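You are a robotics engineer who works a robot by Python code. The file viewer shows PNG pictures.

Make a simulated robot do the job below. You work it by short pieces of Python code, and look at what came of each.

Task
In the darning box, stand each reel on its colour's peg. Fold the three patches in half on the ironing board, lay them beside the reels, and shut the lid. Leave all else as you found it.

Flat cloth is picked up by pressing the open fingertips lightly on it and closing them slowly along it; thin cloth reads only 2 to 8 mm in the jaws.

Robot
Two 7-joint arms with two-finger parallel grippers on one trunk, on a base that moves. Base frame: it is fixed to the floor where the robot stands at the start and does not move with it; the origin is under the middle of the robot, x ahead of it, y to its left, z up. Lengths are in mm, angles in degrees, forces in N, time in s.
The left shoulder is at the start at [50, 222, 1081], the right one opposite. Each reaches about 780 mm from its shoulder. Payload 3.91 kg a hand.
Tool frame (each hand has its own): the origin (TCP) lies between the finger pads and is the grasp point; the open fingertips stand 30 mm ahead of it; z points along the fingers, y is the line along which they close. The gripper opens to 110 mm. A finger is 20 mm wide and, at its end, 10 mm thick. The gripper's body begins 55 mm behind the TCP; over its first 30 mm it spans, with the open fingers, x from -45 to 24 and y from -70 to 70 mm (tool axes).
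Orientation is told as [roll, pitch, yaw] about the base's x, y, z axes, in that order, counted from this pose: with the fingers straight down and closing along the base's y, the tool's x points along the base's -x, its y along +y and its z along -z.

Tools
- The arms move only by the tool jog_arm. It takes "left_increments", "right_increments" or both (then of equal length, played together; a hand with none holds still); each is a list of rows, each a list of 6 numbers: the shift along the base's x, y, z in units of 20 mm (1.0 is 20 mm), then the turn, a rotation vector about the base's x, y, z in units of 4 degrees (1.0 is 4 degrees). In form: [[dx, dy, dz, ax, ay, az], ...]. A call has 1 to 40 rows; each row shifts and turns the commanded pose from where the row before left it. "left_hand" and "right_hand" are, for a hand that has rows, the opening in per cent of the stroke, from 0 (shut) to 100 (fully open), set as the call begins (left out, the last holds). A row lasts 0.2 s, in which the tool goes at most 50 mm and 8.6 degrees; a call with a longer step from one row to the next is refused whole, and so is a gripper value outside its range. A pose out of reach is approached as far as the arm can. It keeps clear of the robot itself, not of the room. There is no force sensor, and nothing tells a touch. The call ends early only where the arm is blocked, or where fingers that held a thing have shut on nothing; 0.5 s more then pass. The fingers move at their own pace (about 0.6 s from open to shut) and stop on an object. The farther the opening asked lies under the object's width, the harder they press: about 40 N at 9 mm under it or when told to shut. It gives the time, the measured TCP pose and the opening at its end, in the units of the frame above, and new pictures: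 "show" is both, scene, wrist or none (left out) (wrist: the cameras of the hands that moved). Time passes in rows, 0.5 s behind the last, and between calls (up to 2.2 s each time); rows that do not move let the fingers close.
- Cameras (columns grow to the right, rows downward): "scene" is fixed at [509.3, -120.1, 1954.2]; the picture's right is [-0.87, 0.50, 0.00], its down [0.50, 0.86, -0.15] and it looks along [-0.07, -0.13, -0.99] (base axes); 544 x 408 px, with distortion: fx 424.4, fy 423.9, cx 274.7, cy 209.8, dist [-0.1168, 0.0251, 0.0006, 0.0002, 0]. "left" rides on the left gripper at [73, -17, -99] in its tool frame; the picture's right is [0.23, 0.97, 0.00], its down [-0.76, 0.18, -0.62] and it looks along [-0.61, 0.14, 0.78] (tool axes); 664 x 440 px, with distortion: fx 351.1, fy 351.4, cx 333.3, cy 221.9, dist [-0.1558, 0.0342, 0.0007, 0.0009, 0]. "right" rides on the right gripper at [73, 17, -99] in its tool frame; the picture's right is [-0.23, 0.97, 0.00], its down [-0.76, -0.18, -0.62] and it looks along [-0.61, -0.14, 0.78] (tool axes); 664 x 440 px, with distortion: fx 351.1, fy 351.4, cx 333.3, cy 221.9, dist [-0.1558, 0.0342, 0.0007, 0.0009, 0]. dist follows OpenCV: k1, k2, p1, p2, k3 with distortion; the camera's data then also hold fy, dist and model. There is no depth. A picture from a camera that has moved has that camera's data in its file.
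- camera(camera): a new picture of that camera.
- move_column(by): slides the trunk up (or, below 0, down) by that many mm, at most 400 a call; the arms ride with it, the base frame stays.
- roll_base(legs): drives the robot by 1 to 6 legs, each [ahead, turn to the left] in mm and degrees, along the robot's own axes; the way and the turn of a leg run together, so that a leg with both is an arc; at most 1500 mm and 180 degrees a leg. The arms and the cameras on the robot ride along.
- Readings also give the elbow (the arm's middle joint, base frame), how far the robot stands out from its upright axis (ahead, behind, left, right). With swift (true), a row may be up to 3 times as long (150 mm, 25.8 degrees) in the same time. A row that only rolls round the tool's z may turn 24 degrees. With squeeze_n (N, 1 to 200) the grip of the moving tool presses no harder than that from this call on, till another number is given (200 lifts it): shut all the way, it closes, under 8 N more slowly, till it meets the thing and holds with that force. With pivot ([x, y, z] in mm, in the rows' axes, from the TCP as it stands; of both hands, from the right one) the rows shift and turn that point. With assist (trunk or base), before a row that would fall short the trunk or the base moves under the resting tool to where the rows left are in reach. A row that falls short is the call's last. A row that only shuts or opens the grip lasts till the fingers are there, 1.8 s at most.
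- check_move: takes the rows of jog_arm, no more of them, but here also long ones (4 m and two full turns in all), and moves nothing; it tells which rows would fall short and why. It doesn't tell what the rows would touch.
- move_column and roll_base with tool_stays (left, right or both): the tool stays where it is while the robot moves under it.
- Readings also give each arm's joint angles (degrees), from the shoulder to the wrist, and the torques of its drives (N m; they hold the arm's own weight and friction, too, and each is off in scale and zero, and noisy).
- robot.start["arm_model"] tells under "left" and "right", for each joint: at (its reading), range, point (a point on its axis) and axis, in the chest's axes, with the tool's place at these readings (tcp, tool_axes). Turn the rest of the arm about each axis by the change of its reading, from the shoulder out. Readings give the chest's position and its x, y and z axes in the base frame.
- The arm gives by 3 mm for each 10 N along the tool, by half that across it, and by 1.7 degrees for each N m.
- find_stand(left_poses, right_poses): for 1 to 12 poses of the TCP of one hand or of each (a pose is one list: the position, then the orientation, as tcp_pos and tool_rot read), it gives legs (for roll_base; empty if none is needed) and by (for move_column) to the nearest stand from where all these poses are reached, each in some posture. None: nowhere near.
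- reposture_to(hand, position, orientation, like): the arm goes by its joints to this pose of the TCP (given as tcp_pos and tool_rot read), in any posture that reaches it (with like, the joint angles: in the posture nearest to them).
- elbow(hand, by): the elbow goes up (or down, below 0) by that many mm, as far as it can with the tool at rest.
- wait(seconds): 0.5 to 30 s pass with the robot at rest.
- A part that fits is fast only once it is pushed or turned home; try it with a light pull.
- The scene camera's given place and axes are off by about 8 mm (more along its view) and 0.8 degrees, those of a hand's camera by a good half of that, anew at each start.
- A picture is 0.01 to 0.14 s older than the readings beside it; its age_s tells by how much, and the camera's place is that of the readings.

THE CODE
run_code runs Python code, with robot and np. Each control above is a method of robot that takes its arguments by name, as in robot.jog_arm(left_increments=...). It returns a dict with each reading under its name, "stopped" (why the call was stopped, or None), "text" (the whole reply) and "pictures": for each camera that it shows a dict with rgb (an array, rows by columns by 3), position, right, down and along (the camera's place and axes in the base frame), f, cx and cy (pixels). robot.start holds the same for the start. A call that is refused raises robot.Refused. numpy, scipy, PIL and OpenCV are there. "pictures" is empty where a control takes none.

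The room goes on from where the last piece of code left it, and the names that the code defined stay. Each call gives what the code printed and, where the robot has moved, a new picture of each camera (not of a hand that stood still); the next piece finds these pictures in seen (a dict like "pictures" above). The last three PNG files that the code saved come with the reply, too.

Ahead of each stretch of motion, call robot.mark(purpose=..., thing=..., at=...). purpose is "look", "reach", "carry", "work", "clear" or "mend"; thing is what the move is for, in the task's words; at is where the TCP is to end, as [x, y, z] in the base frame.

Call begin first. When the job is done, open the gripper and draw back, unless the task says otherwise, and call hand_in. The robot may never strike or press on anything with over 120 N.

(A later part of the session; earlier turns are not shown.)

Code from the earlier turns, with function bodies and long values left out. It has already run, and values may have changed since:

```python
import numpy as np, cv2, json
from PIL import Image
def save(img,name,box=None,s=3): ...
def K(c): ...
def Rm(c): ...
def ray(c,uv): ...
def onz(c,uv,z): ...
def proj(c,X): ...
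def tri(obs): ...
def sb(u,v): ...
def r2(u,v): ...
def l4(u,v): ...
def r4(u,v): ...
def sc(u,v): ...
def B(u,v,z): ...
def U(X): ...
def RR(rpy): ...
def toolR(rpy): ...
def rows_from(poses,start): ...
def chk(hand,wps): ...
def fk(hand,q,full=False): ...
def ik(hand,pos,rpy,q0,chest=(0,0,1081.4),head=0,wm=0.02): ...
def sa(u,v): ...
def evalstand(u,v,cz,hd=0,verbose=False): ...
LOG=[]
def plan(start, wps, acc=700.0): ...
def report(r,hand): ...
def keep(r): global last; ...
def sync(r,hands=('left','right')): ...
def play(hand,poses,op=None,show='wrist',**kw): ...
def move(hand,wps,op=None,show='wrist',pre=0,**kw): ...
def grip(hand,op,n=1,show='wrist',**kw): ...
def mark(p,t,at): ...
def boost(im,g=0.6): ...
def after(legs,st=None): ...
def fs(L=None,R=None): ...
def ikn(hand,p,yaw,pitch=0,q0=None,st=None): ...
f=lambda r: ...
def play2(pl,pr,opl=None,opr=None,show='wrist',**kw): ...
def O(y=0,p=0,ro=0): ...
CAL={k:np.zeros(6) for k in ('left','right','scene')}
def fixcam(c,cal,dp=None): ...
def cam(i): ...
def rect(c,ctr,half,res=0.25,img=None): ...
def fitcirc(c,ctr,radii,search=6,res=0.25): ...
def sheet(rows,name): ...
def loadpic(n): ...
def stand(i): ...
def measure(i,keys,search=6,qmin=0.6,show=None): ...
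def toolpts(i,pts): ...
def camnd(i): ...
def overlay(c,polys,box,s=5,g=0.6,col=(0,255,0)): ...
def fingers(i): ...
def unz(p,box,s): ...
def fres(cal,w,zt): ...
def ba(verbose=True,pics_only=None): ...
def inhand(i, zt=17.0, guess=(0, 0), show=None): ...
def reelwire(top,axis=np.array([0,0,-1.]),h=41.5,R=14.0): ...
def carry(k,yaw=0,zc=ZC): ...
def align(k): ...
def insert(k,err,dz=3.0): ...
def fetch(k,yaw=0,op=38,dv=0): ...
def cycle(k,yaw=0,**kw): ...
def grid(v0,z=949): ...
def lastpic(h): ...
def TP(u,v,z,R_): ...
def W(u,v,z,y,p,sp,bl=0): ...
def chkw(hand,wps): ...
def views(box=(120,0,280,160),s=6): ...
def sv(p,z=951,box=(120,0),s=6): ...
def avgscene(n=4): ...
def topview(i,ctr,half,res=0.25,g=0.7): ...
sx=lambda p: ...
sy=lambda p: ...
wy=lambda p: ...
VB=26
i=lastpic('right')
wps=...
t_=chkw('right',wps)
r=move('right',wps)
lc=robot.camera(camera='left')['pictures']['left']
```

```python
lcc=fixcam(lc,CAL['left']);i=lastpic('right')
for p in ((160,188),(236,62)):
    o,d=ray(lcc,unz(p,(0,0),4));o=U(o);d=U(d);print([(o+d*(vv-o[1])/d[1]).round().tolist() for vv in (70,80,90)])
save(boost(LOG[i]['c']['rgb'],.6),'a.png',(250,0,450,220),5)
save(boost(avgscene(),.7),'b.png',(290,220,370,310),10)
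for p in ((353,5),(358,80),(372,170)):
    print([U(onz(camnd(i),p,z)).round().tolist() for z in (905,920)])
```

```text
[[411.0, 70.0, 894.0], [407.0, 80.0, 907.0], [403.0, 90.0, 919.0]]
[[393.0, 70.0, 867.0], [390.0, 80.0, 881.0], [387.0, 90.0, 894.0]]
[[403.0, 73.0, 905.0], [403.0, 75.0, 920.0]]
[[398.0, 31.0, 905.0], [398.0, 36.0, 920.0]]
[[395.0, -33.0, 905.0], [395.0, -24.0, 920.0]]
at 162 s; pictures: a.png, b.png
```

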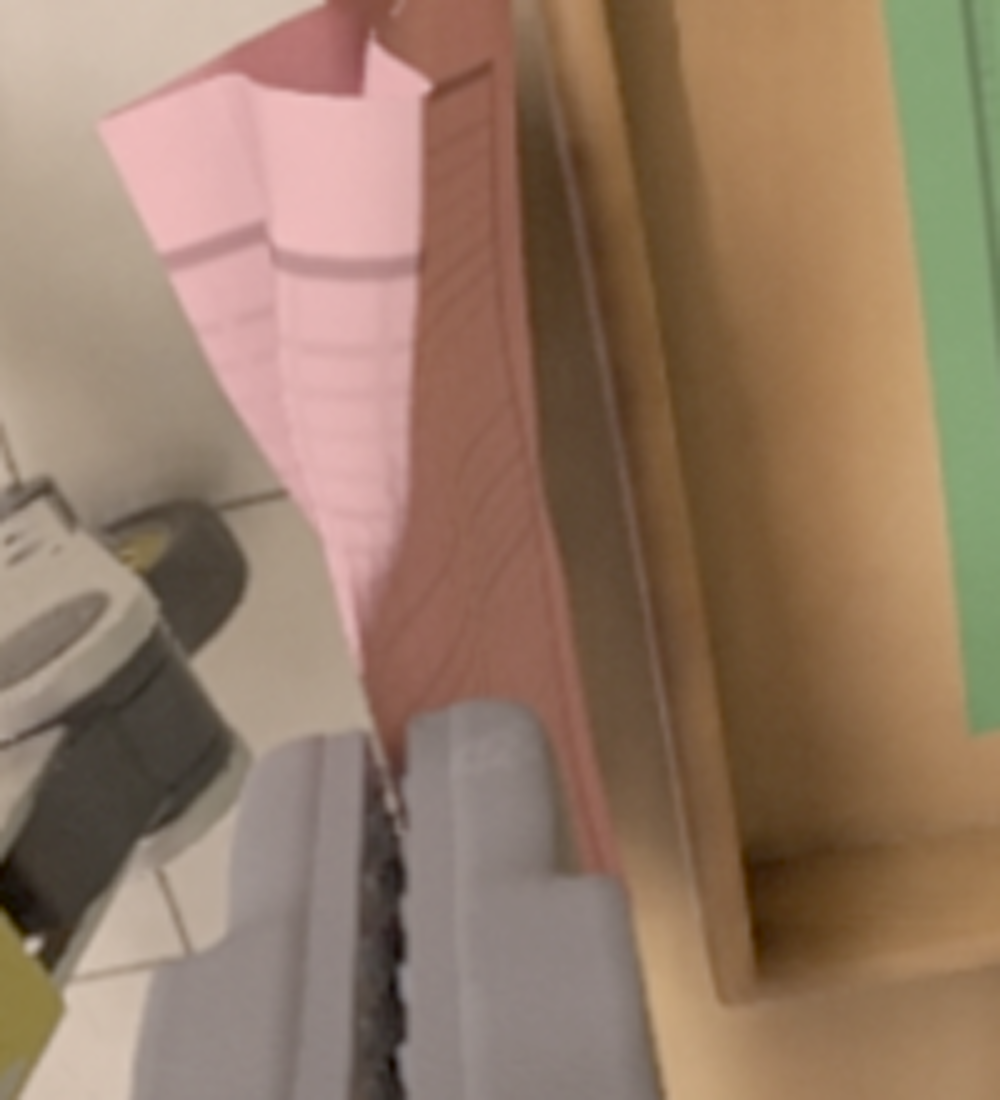

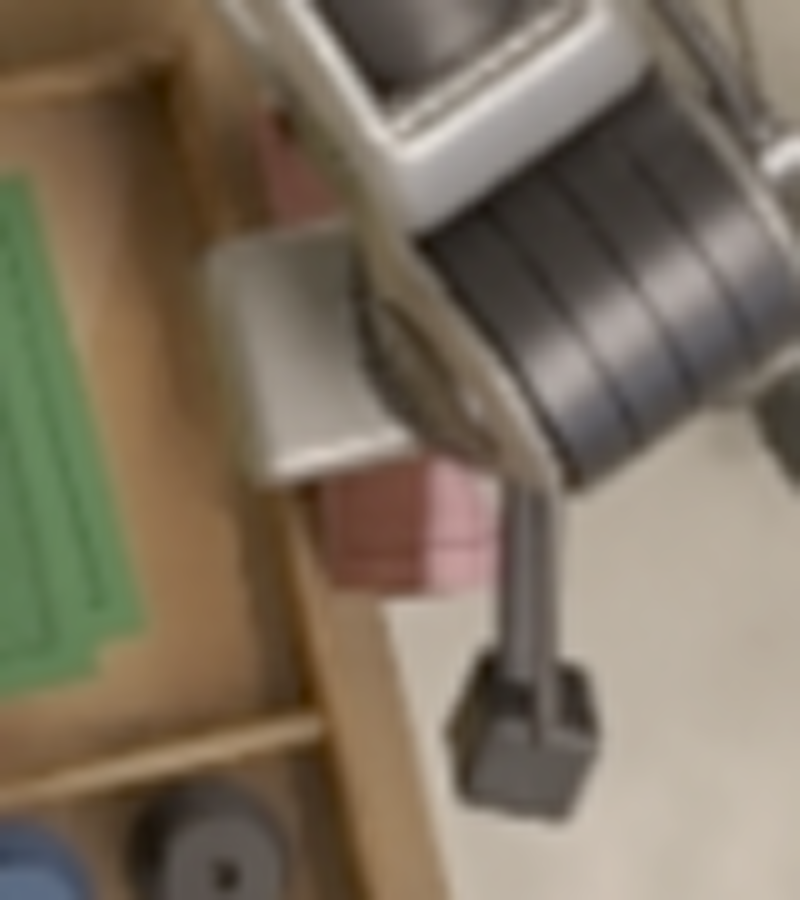

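```python
wps=[W(381,VB,982,-90,0,70,8),W(440,VB,978,-90,3,100,20),W(492,VB,942,-90,8,110,20),W(516,VB,910,-90,9,85,8),W(530,VB,901,-90,8,55)]
t_=chkw('right',wps);print(t_);assert t_.startswith('every')
r=move('right',wps);i=lastpic('right')
lc=robot.camera(camera='left')['pictures']['left'];save(boost(lc['rgb'],.7),'a.png',(0,0,200,260),4)
Image.fromarray(topview(i,(500,26,889),(100,100),0.22)).save('c.png')
```

```text
every row is in reach
right t 164.8 uvz [534.6  26.7 930.4] rot [-8.1, -0.1, -107.2] open 1.8 err [ 0.7  0.5 -0.3] q [  89.    6. -108.   69.  -76.   75.  -16.] chest 1212.7
at 165 s; pictures: scene, right, a.png, c.png
```

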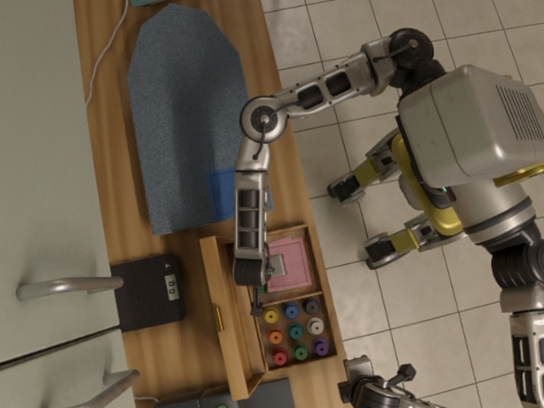

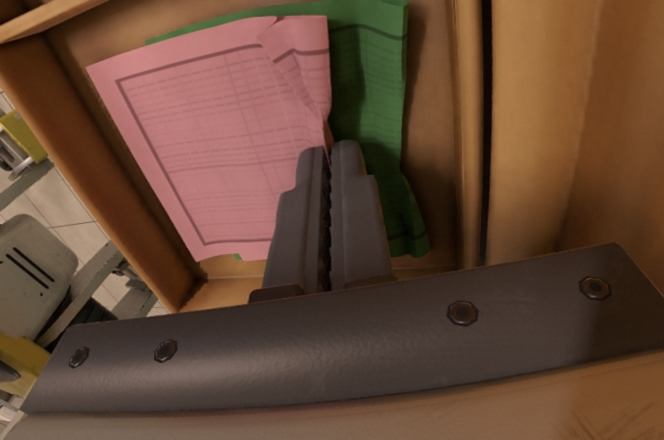

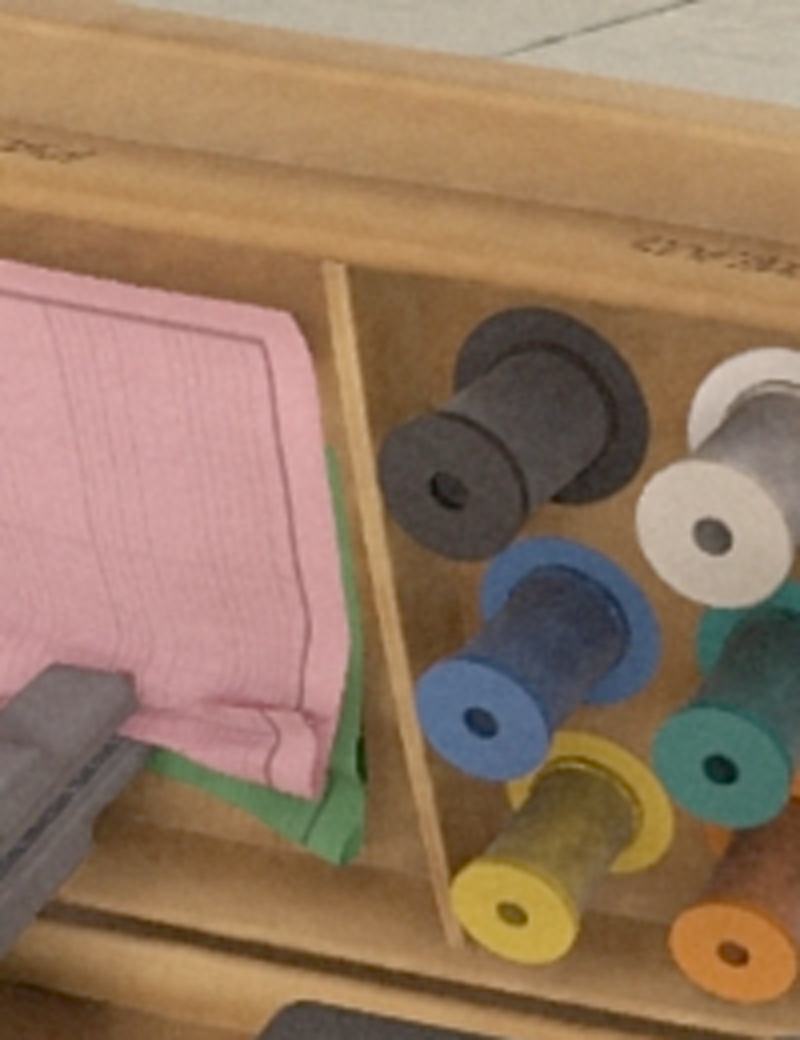

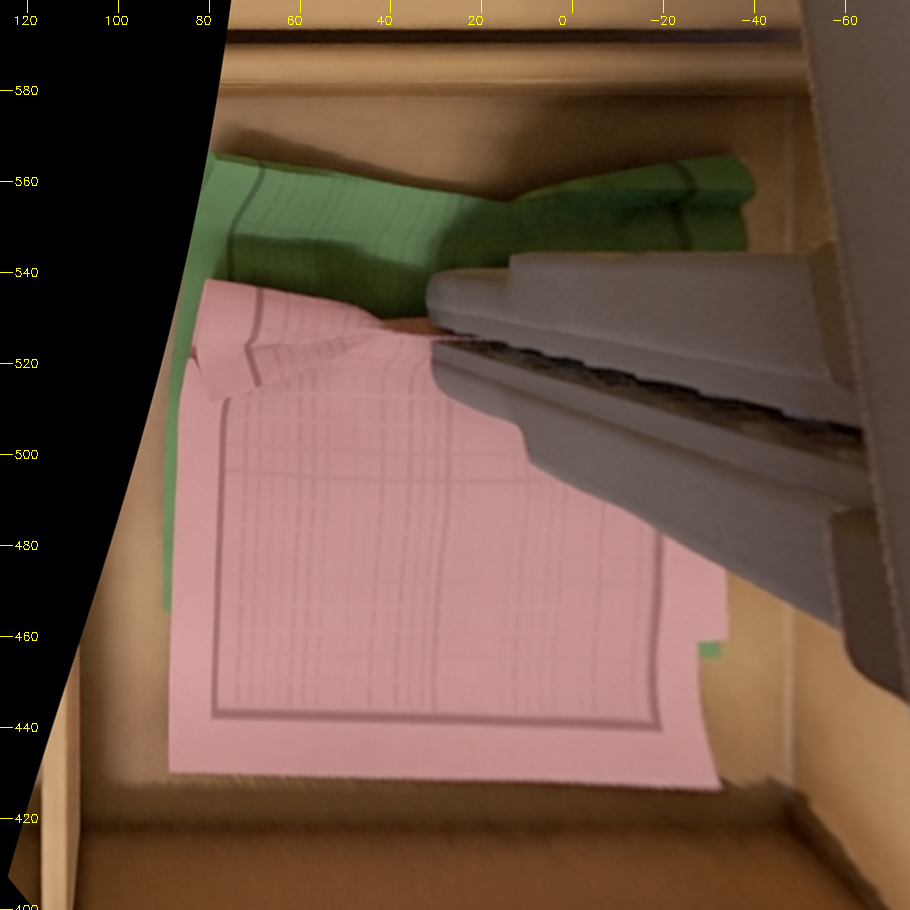

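```python
lcc=fixcam(lc,CAL['left']);c=camnd(i);sc_=avgscene()
X,e=tri([(lcc,unz((291,311),(0,0),4)),(c,(86,66))]);print('top +v corner',U(X),e)
X,e=tri([(lcc,unz((322,798),(0,0),4)),(c,(327,16))]);print('crease +v',U(X),e)
save(boost(sc_,.7),'a.png',(250,225,330,305),12)
save(boost(LOG[i]['c']['rgb'],.7),'b.png',(70,0,340,290),4)
save(boost(np.mean([robot.camera(camera='left')['pictures']['left']['rgb'] for _ in range(3)],0).astype(np.uint8),.7),'c.png',(0,50,110,230),6)
```

```text
top +v corner [432.9  89.6 890.2] [0.561735668092364, 0.5617356680923643]
crease +v [542.6  83.3 904.8] [1.1969237305849203, 1.1969237305849743]
at 165 s; pictures: a.png, b.png, c.png
```

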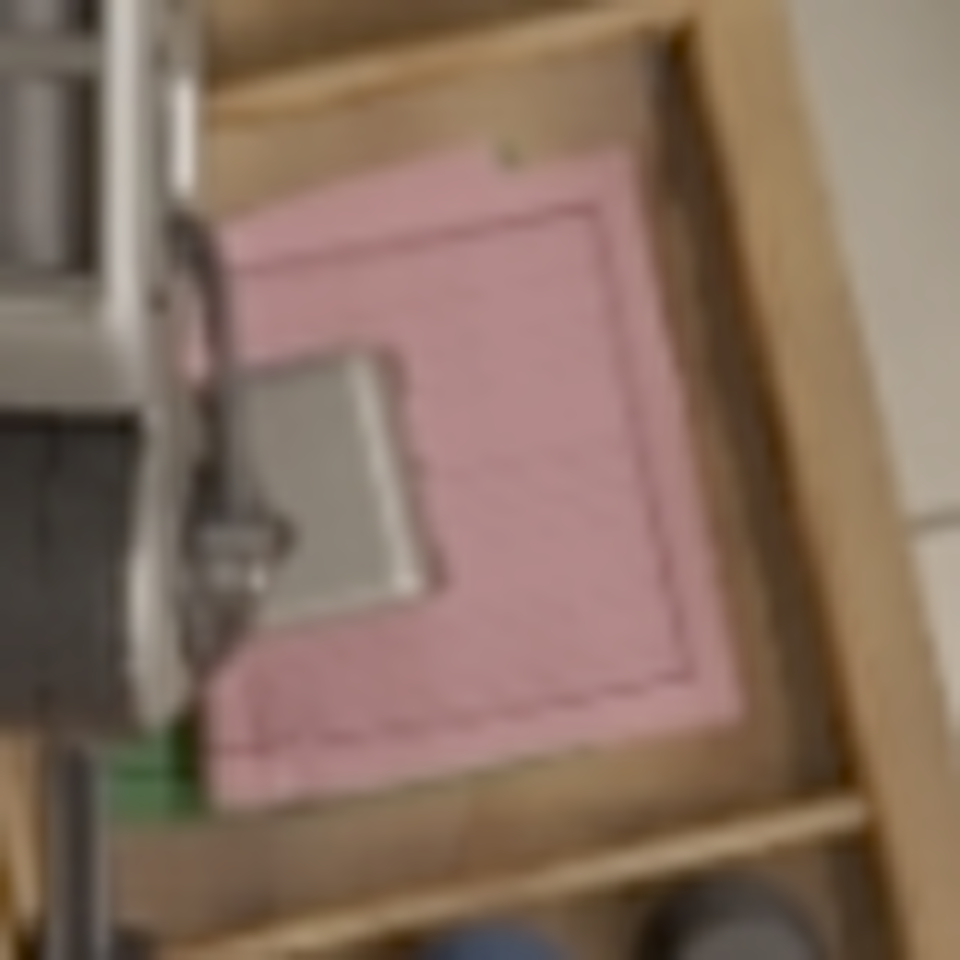

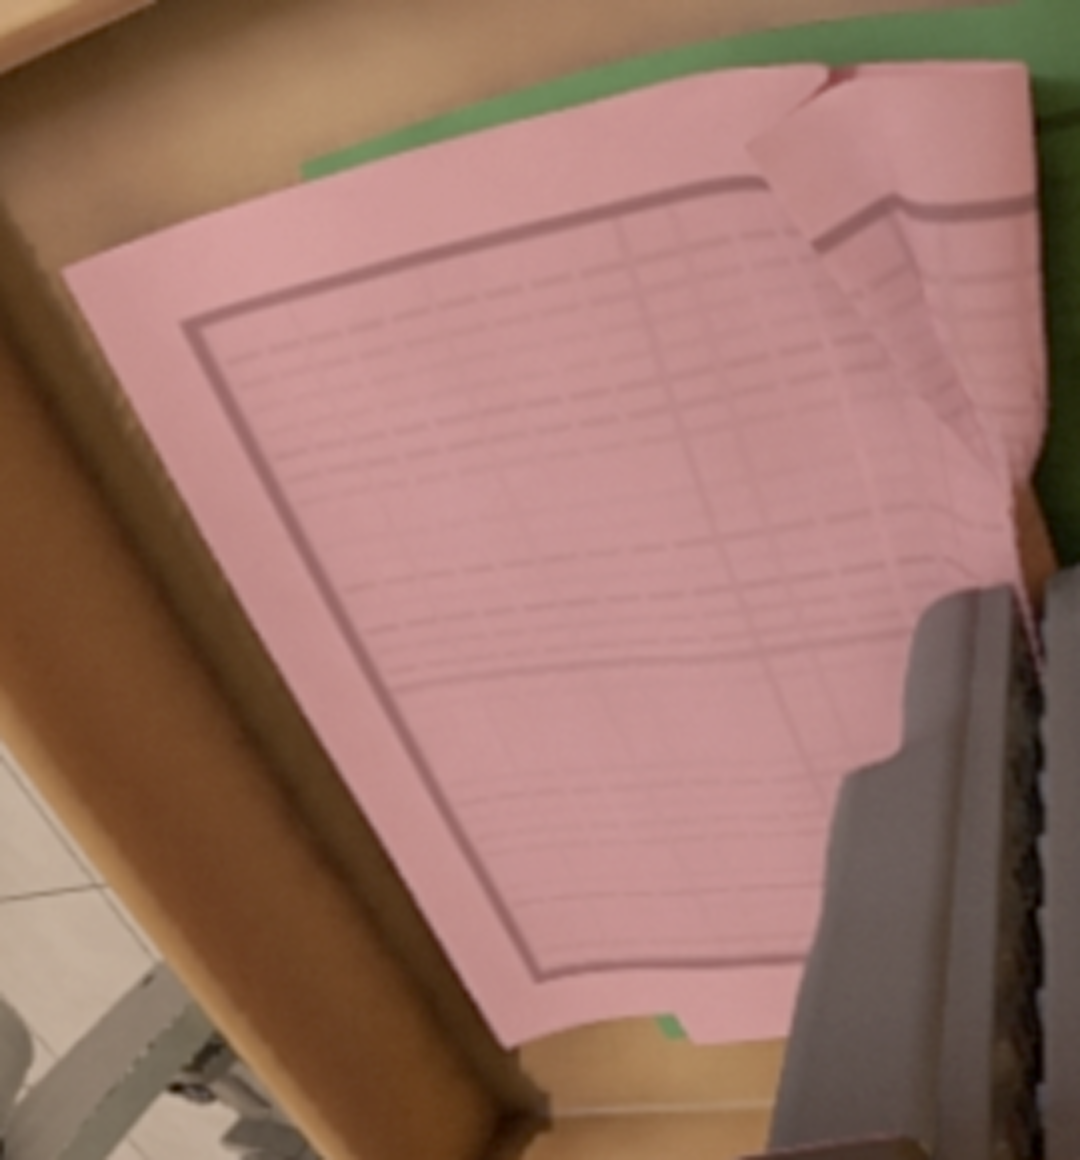

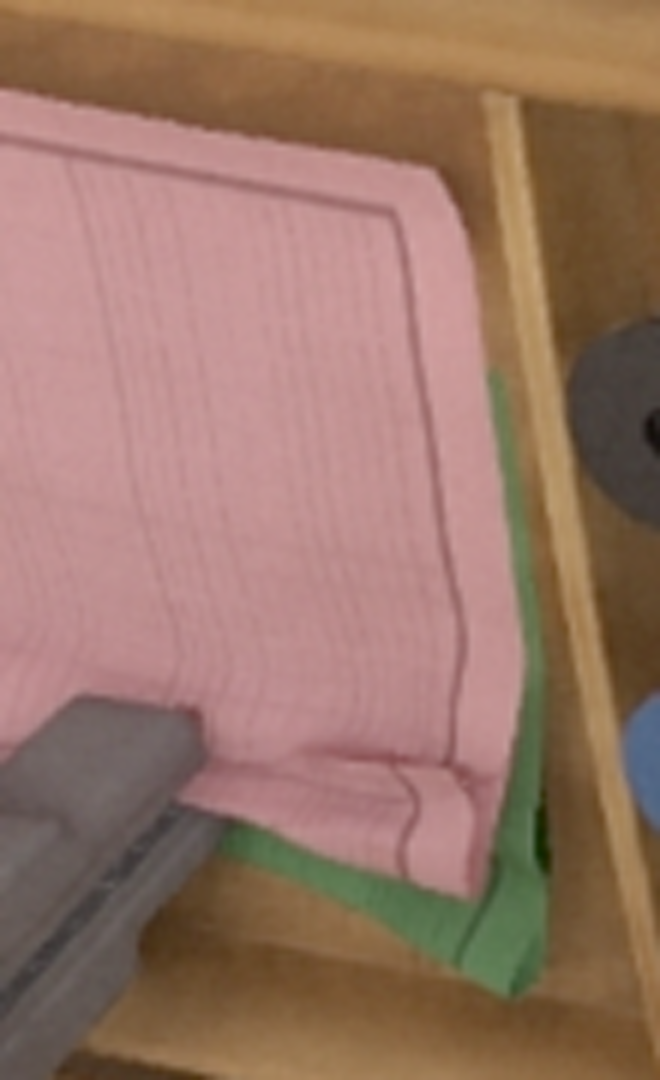

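```python
def W2(u,v,z,y,p,ro,sp,bl=0):
    R_=O(y,p,ro);return (TP(u,v,z,R_),R_,sp,bl)
wps=[W2(515,VB,950,-90,3,0,100,20),W2(490,22,1028,-92,0,0,130,25),W2(486,-35,1030,-175,0,0,215,25),W2(486,-84,1026,-179.9,0,0,110)]
t_=chkw('right',wps);print(t_);assert t_.startswith('every')
mark('mend','pink patch: lay it again with its ends even',TP(486,62,902,O(-179.9,0,-12)))
r=move('right',wps);i=lastpic('right')
lc=robot.camera(camera='left')['pictures']['left'];save(boost(lc['rgb'],.7),'a.png',(0,0,200,260),4)
save(boost(avgscene(),.7),'b.png',(210,170,360,320),6)
save(boost(LOG[i]['c']['rgb'],.7),'c.png',(150,0,550,300),3)
```

```text
every row is in reach
right t 169.1 uvz [ 486.5  -83.2 1056.6] rot [-0.1, 0.0, 162.8] open 1.8 err [0.8 0.6 0.6] q [ 117.   28. -115.  109.  -70.   72.   87.] chest 1211.4
at 170 s; pictures: scene, right, a.png, b.png, c.png
```

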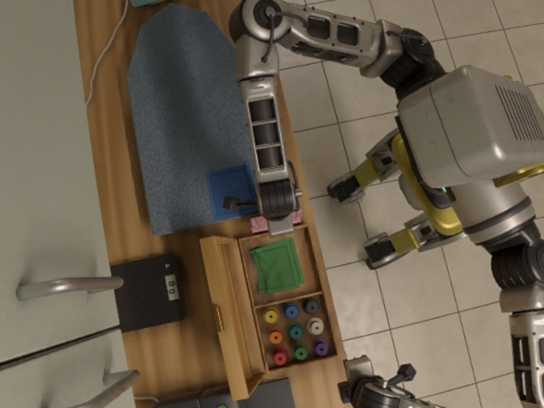

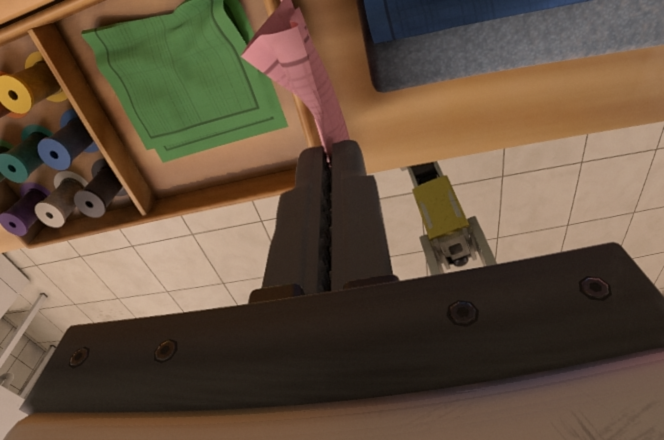

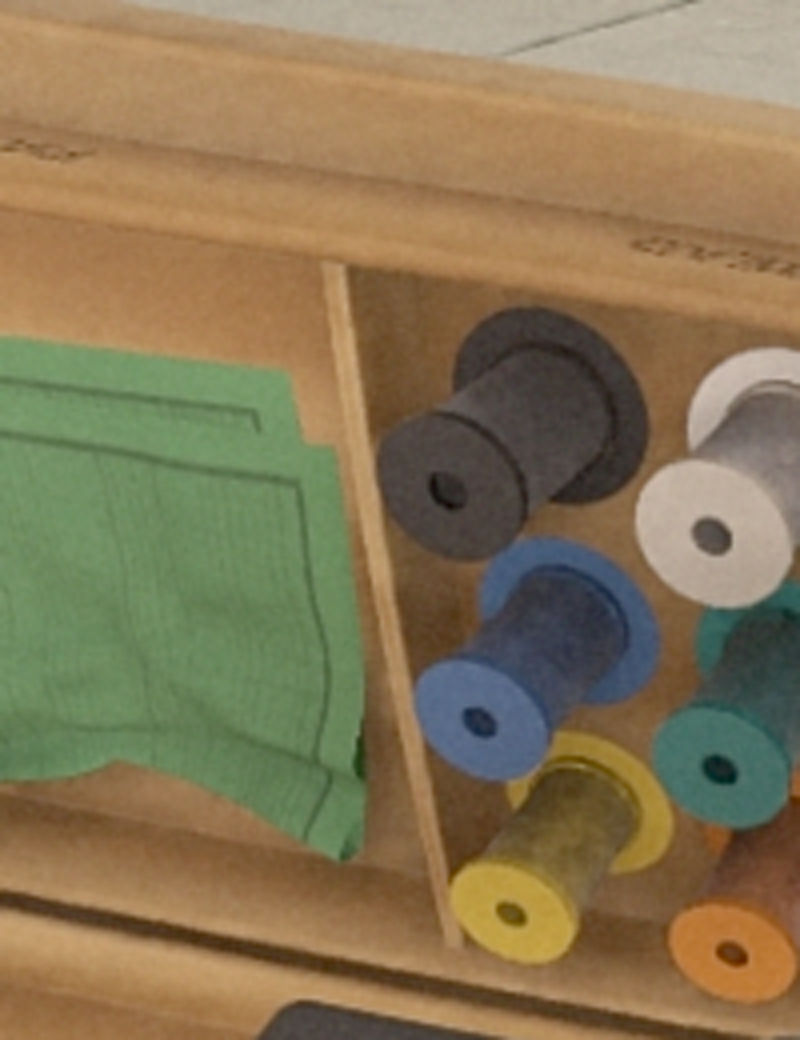

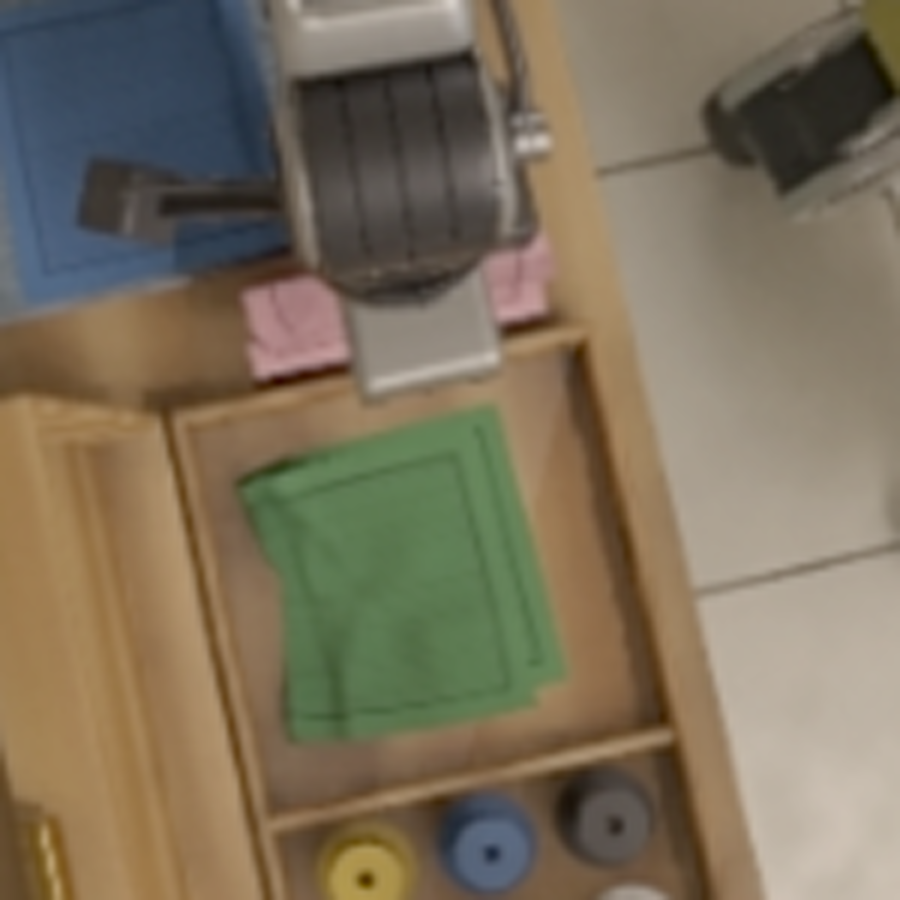

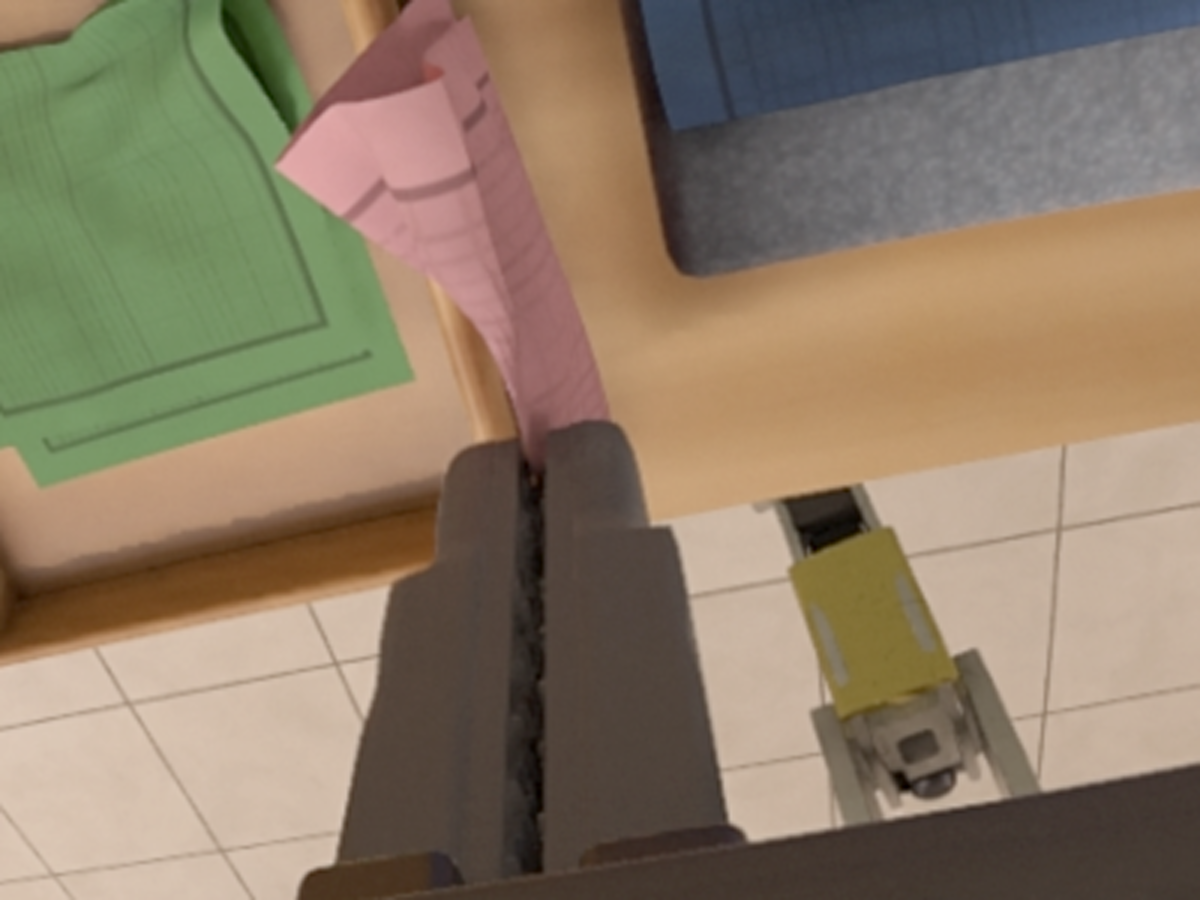

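```python
Y=-179.9
wps=[W2(486,-90,994,Y,0,0,70,8),W2(486,-30,986,Y,0,-3,100,20),W2(486,24,946,Y,0,-10,110,20),W2(486,51,912,Y,0,-14,85,8),W2(486,66,903,Y,0,-14,55)]
t_=chkw('right',wps);print(t_);assert t_.startswith('every')
r=move('right',wps);i=lastpic('right')
lc=robot.camera(camera='left')['pictures']['left'];save(boost(lc['rgb'],.7),'a.png',(0,0,200,260),4)
save(boost(avgscene(),.7),'b.png',(230,215,330,315),9)
Image.fromarray(topview(i,(500,26,889),(100,100),0.22)).save('c.png')
```

```text
every row is in reach
right t 172.7 uvz [486.6  73.7 931.8] rot [13.7, 0.0, 163.0] open 1.8 err [ 0.7  0.3 -0.3] q [  95.  -14. -120.   62.  -71.   79.   84.] chest 1212.0
at 174 s; pictures: scene, right, a.png, b.png, c.png
```

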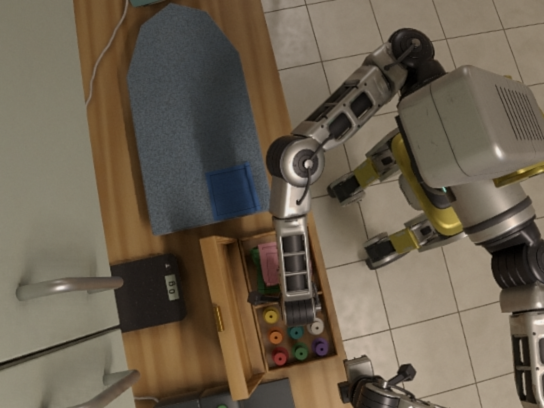

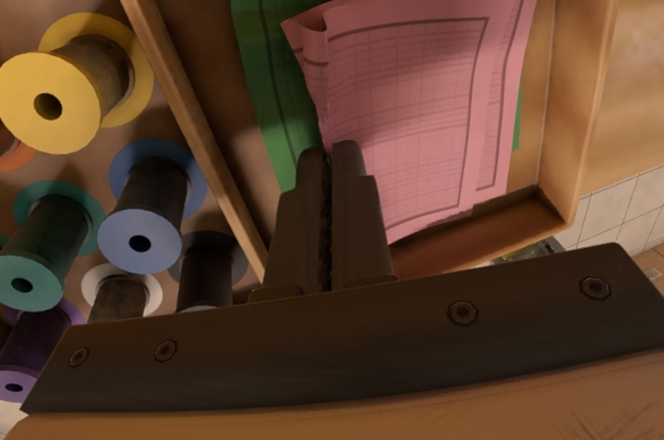

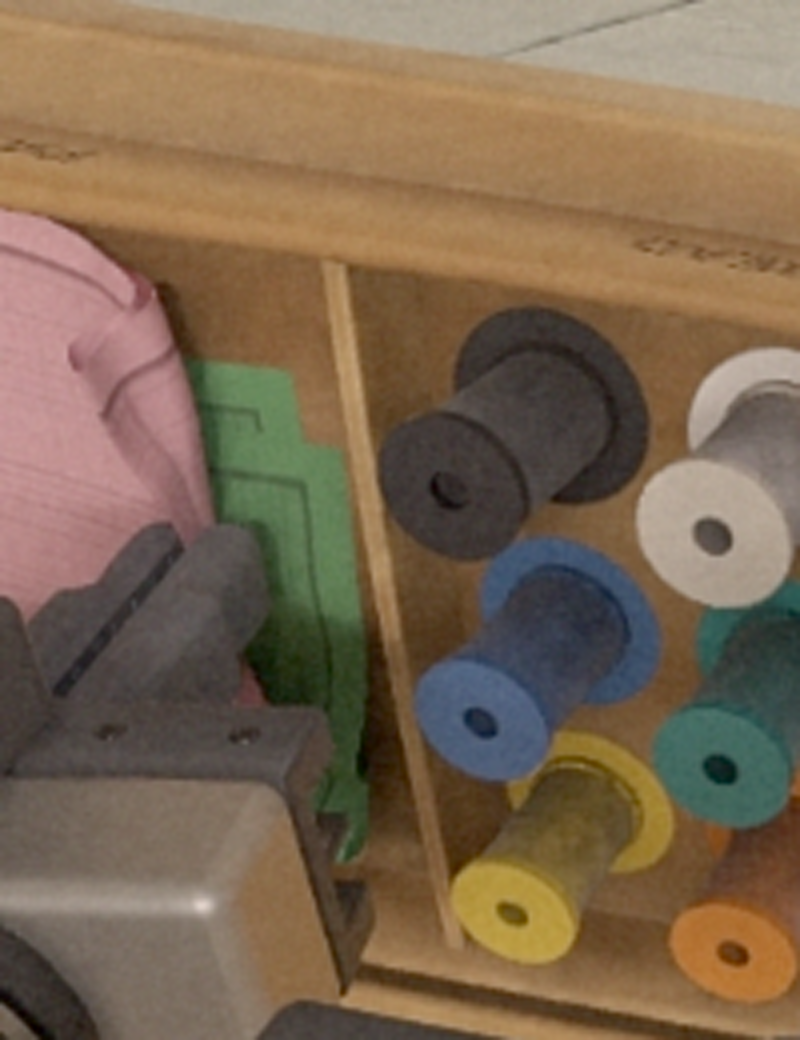

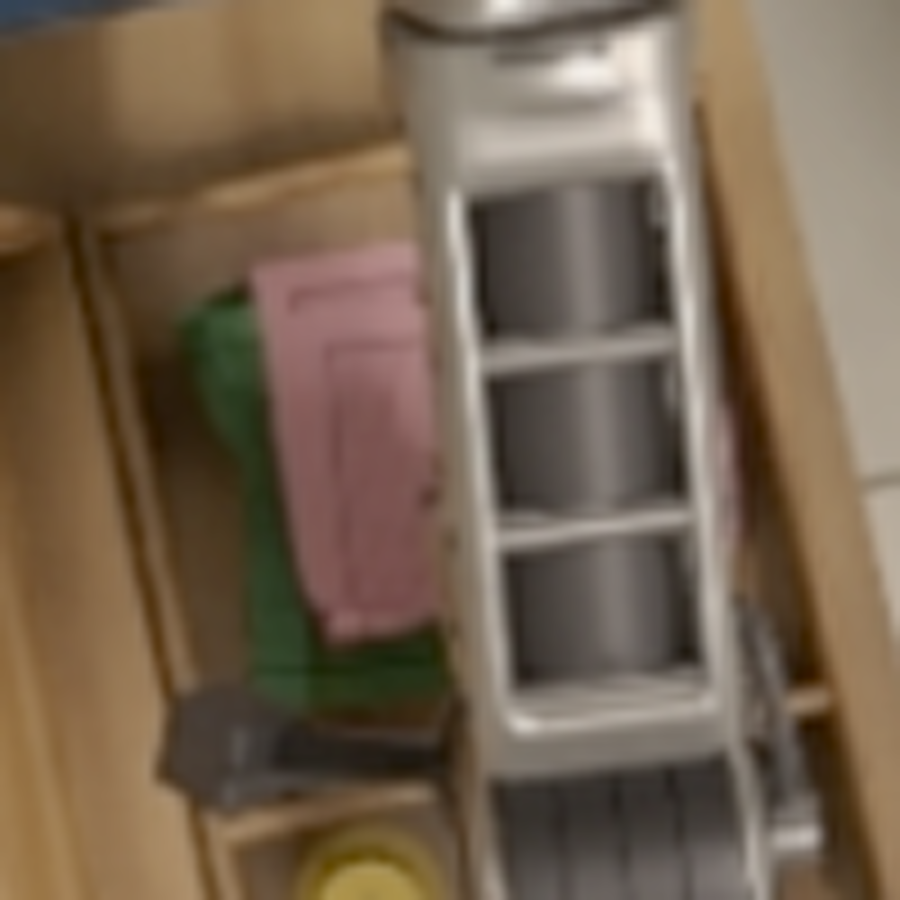

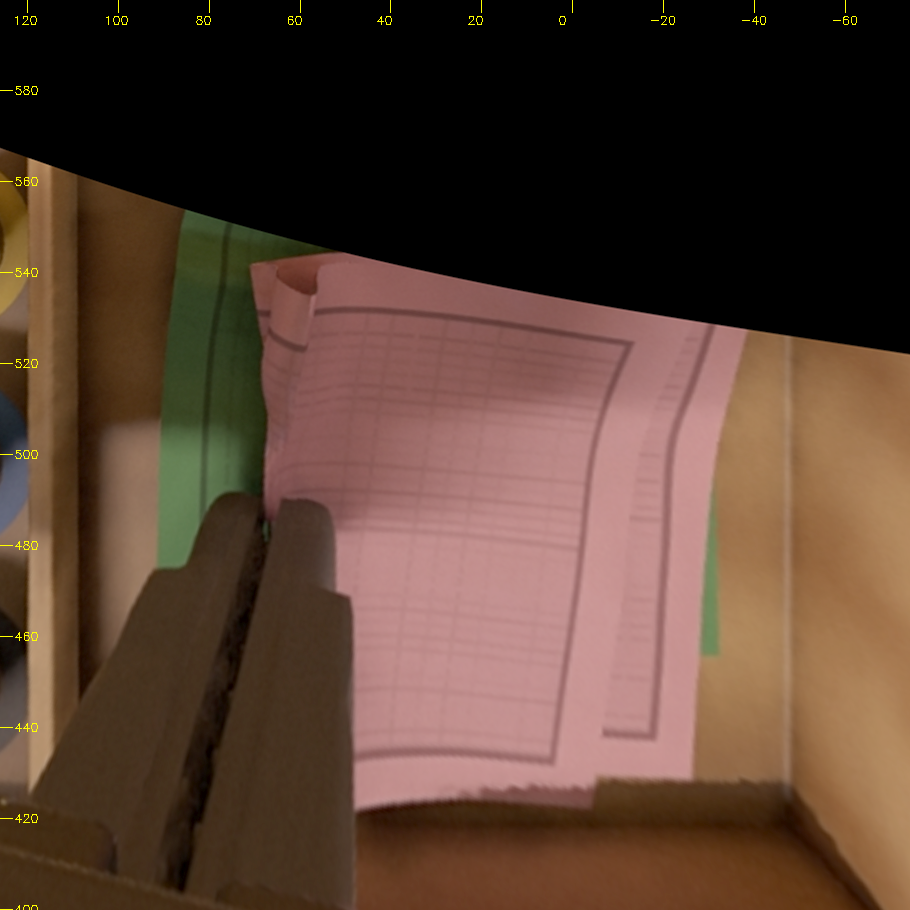

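```python
mark('clear','pink patch',TP(470,50,960,O(Y)))
r=grip('right',20,show='none')
wps=[W2(486,79,905,Y,0,-11,45,4),W2(486,90,915,Y,0,-6,50,5),W2(484,88,945,Y,0,-3,90,10),W2(462,45,962,Y,0,0,110)]
t_=chkw('right',wps);print(t_);assert t_.startswith('every')
r=move('right',wps);i=lastpic('right')
lc=robot.camera(camera='left')['pictures']['left'];save(boost(lc['rgb'],.7),'a.png',(0,0,200,260),4)
save(boost(LOG[i]['c']['rgb'],.7),'b.png',(130,0,560,280),3)
Image.fromarray(topview(i,(500,26,889),(100,100),0.22)).save('c.png')
```

```text
right t 174.5 uvz [486.5  73.8 932.7] rot [14.1, -0.1, 163.0] open 19.9 err [0.6 0.4 0.6] q [  95.  -14. -120.   61.  -70.   80.   84.] chest 1212.0  
every row is in reach
right t 176.9 uvz [462.9  45.6 992.2] rot [0.2, 0.3, 163.0] open 19.9 err [1.  0.3 0.2] q [ 106.    3. -114.   90.  -73.   68.   95.] chest 1211.9
at 177 s; pictures: scene, right, a.png, b.png, c.png
```

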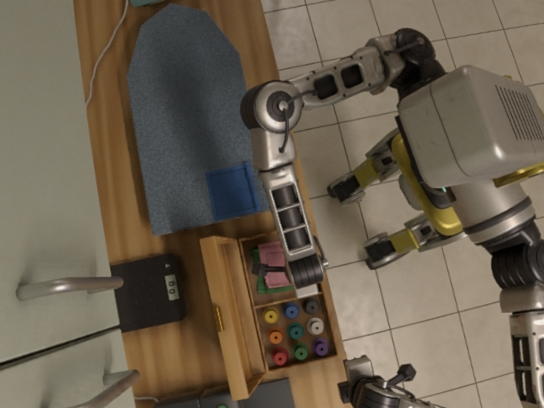

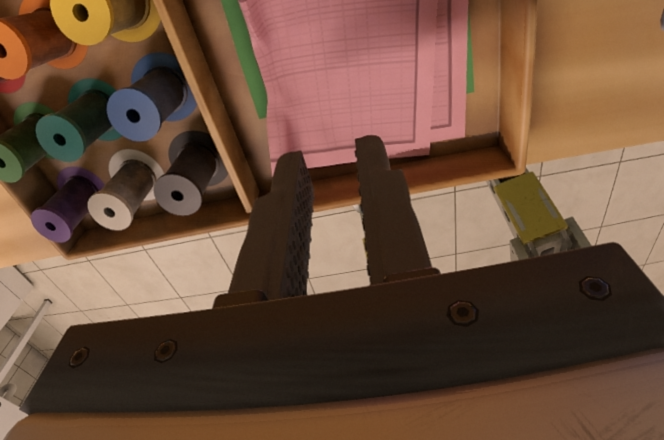

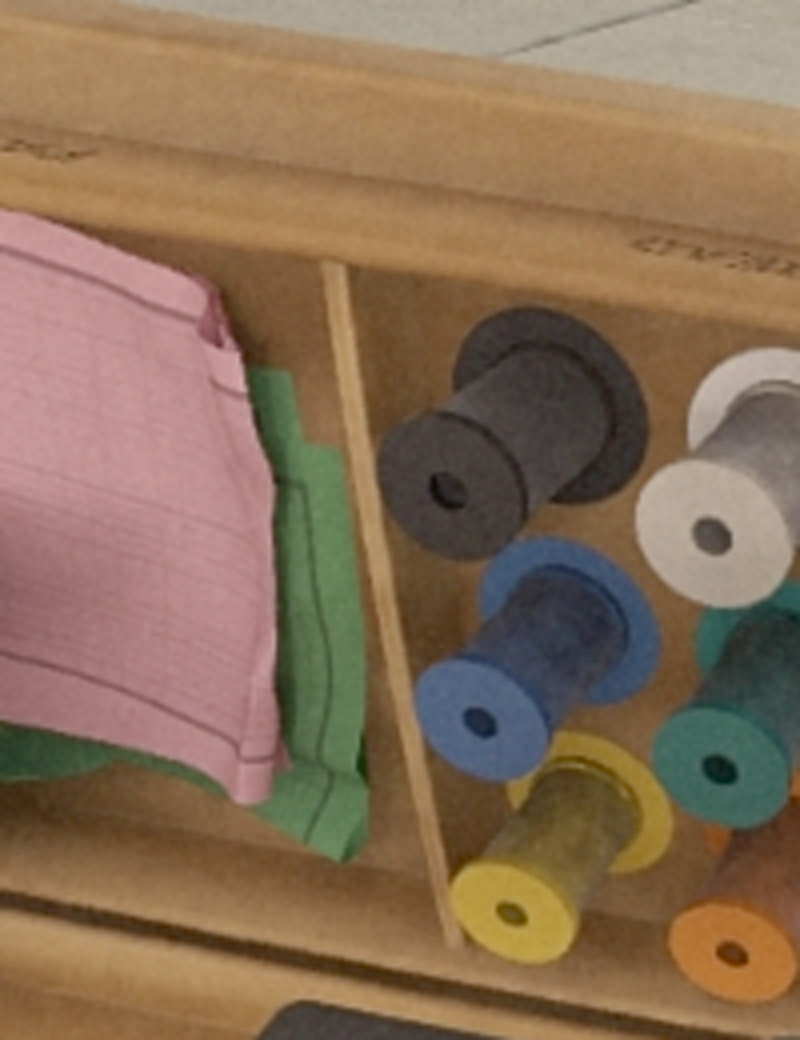

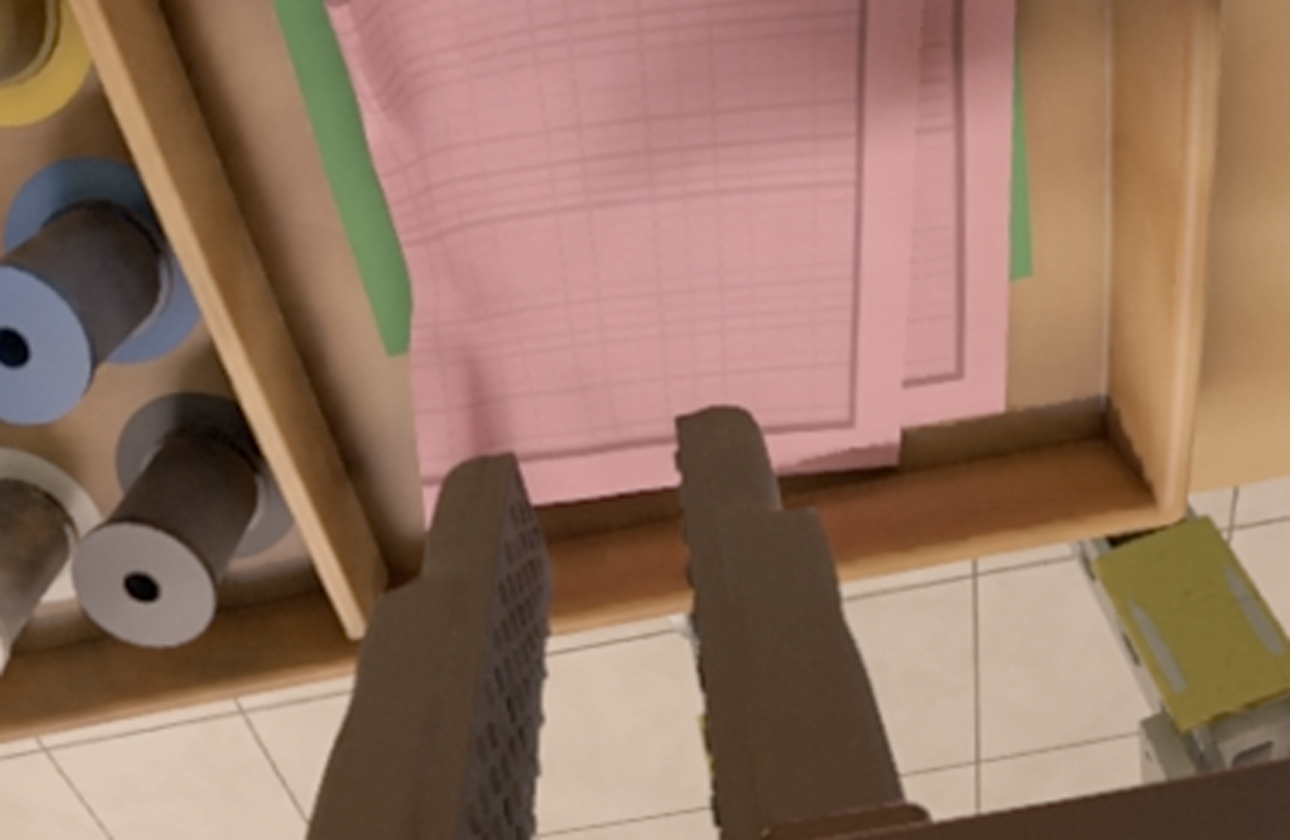

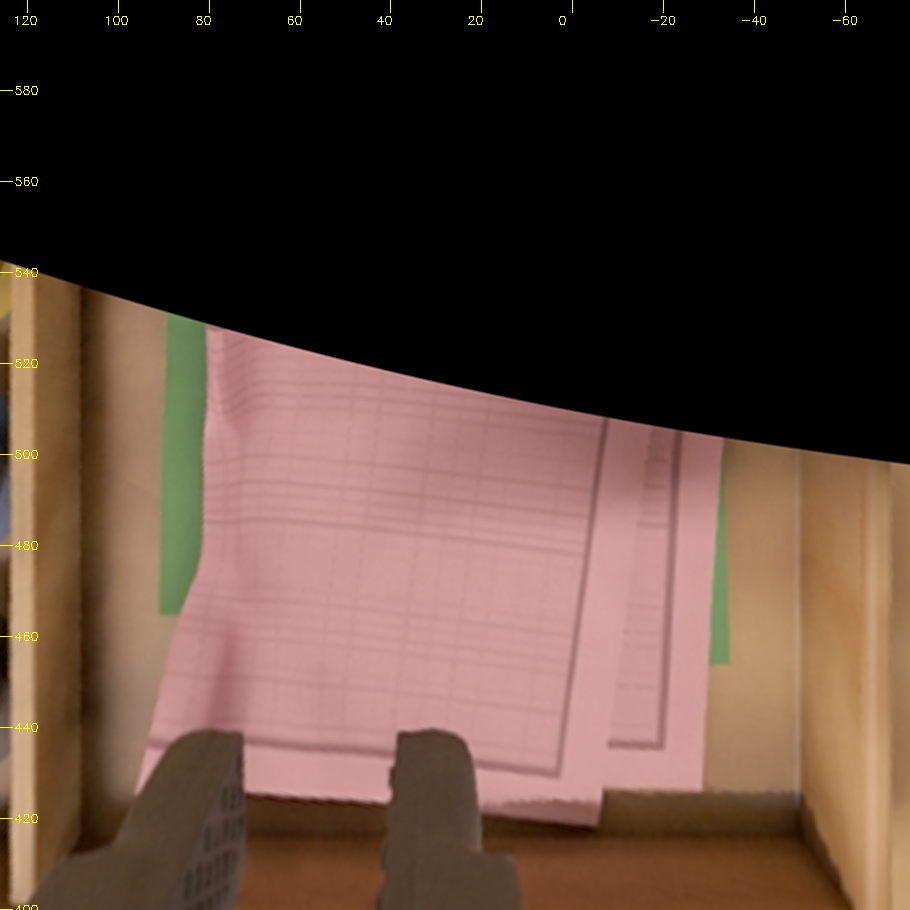

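```python
mark('work','even out the fold of the pink patch',B(443,3,918))
wps=[(B(441,26,945),O(Y),110,12),(B(440,25,918.0),O(Y),40,2),(B(443,3,918.0),O(Y),25)]
t_=chkw('right',wps);print(t_);assert t_.startswith('every')
r=move('right',wps);i=lastpic('right')
lc=robot.camera(camera='left')['pictures']['left'];save(boost(lc['rgb'],.7),'a.png',(0,0,200,260),4)
save(boost(avgscene(),.7),'b.png',(230,215,330,315),9)
Image.fromarray(topview(i,(480,26,886),(80,100),0.22)).save('c.png')
```

```text
every row is in reach
right t 179.4 uvz [443.3   3.3 918. ] rot [0.2, 0.3, 163.0] open 19.9 err [0.3 0.2 0. ] q [ 102.    6. -123.   99.  -82.   58.  102.] chest 1211.9
at 181 s; pictures: scene, right, a.png, b.png, c.png
```

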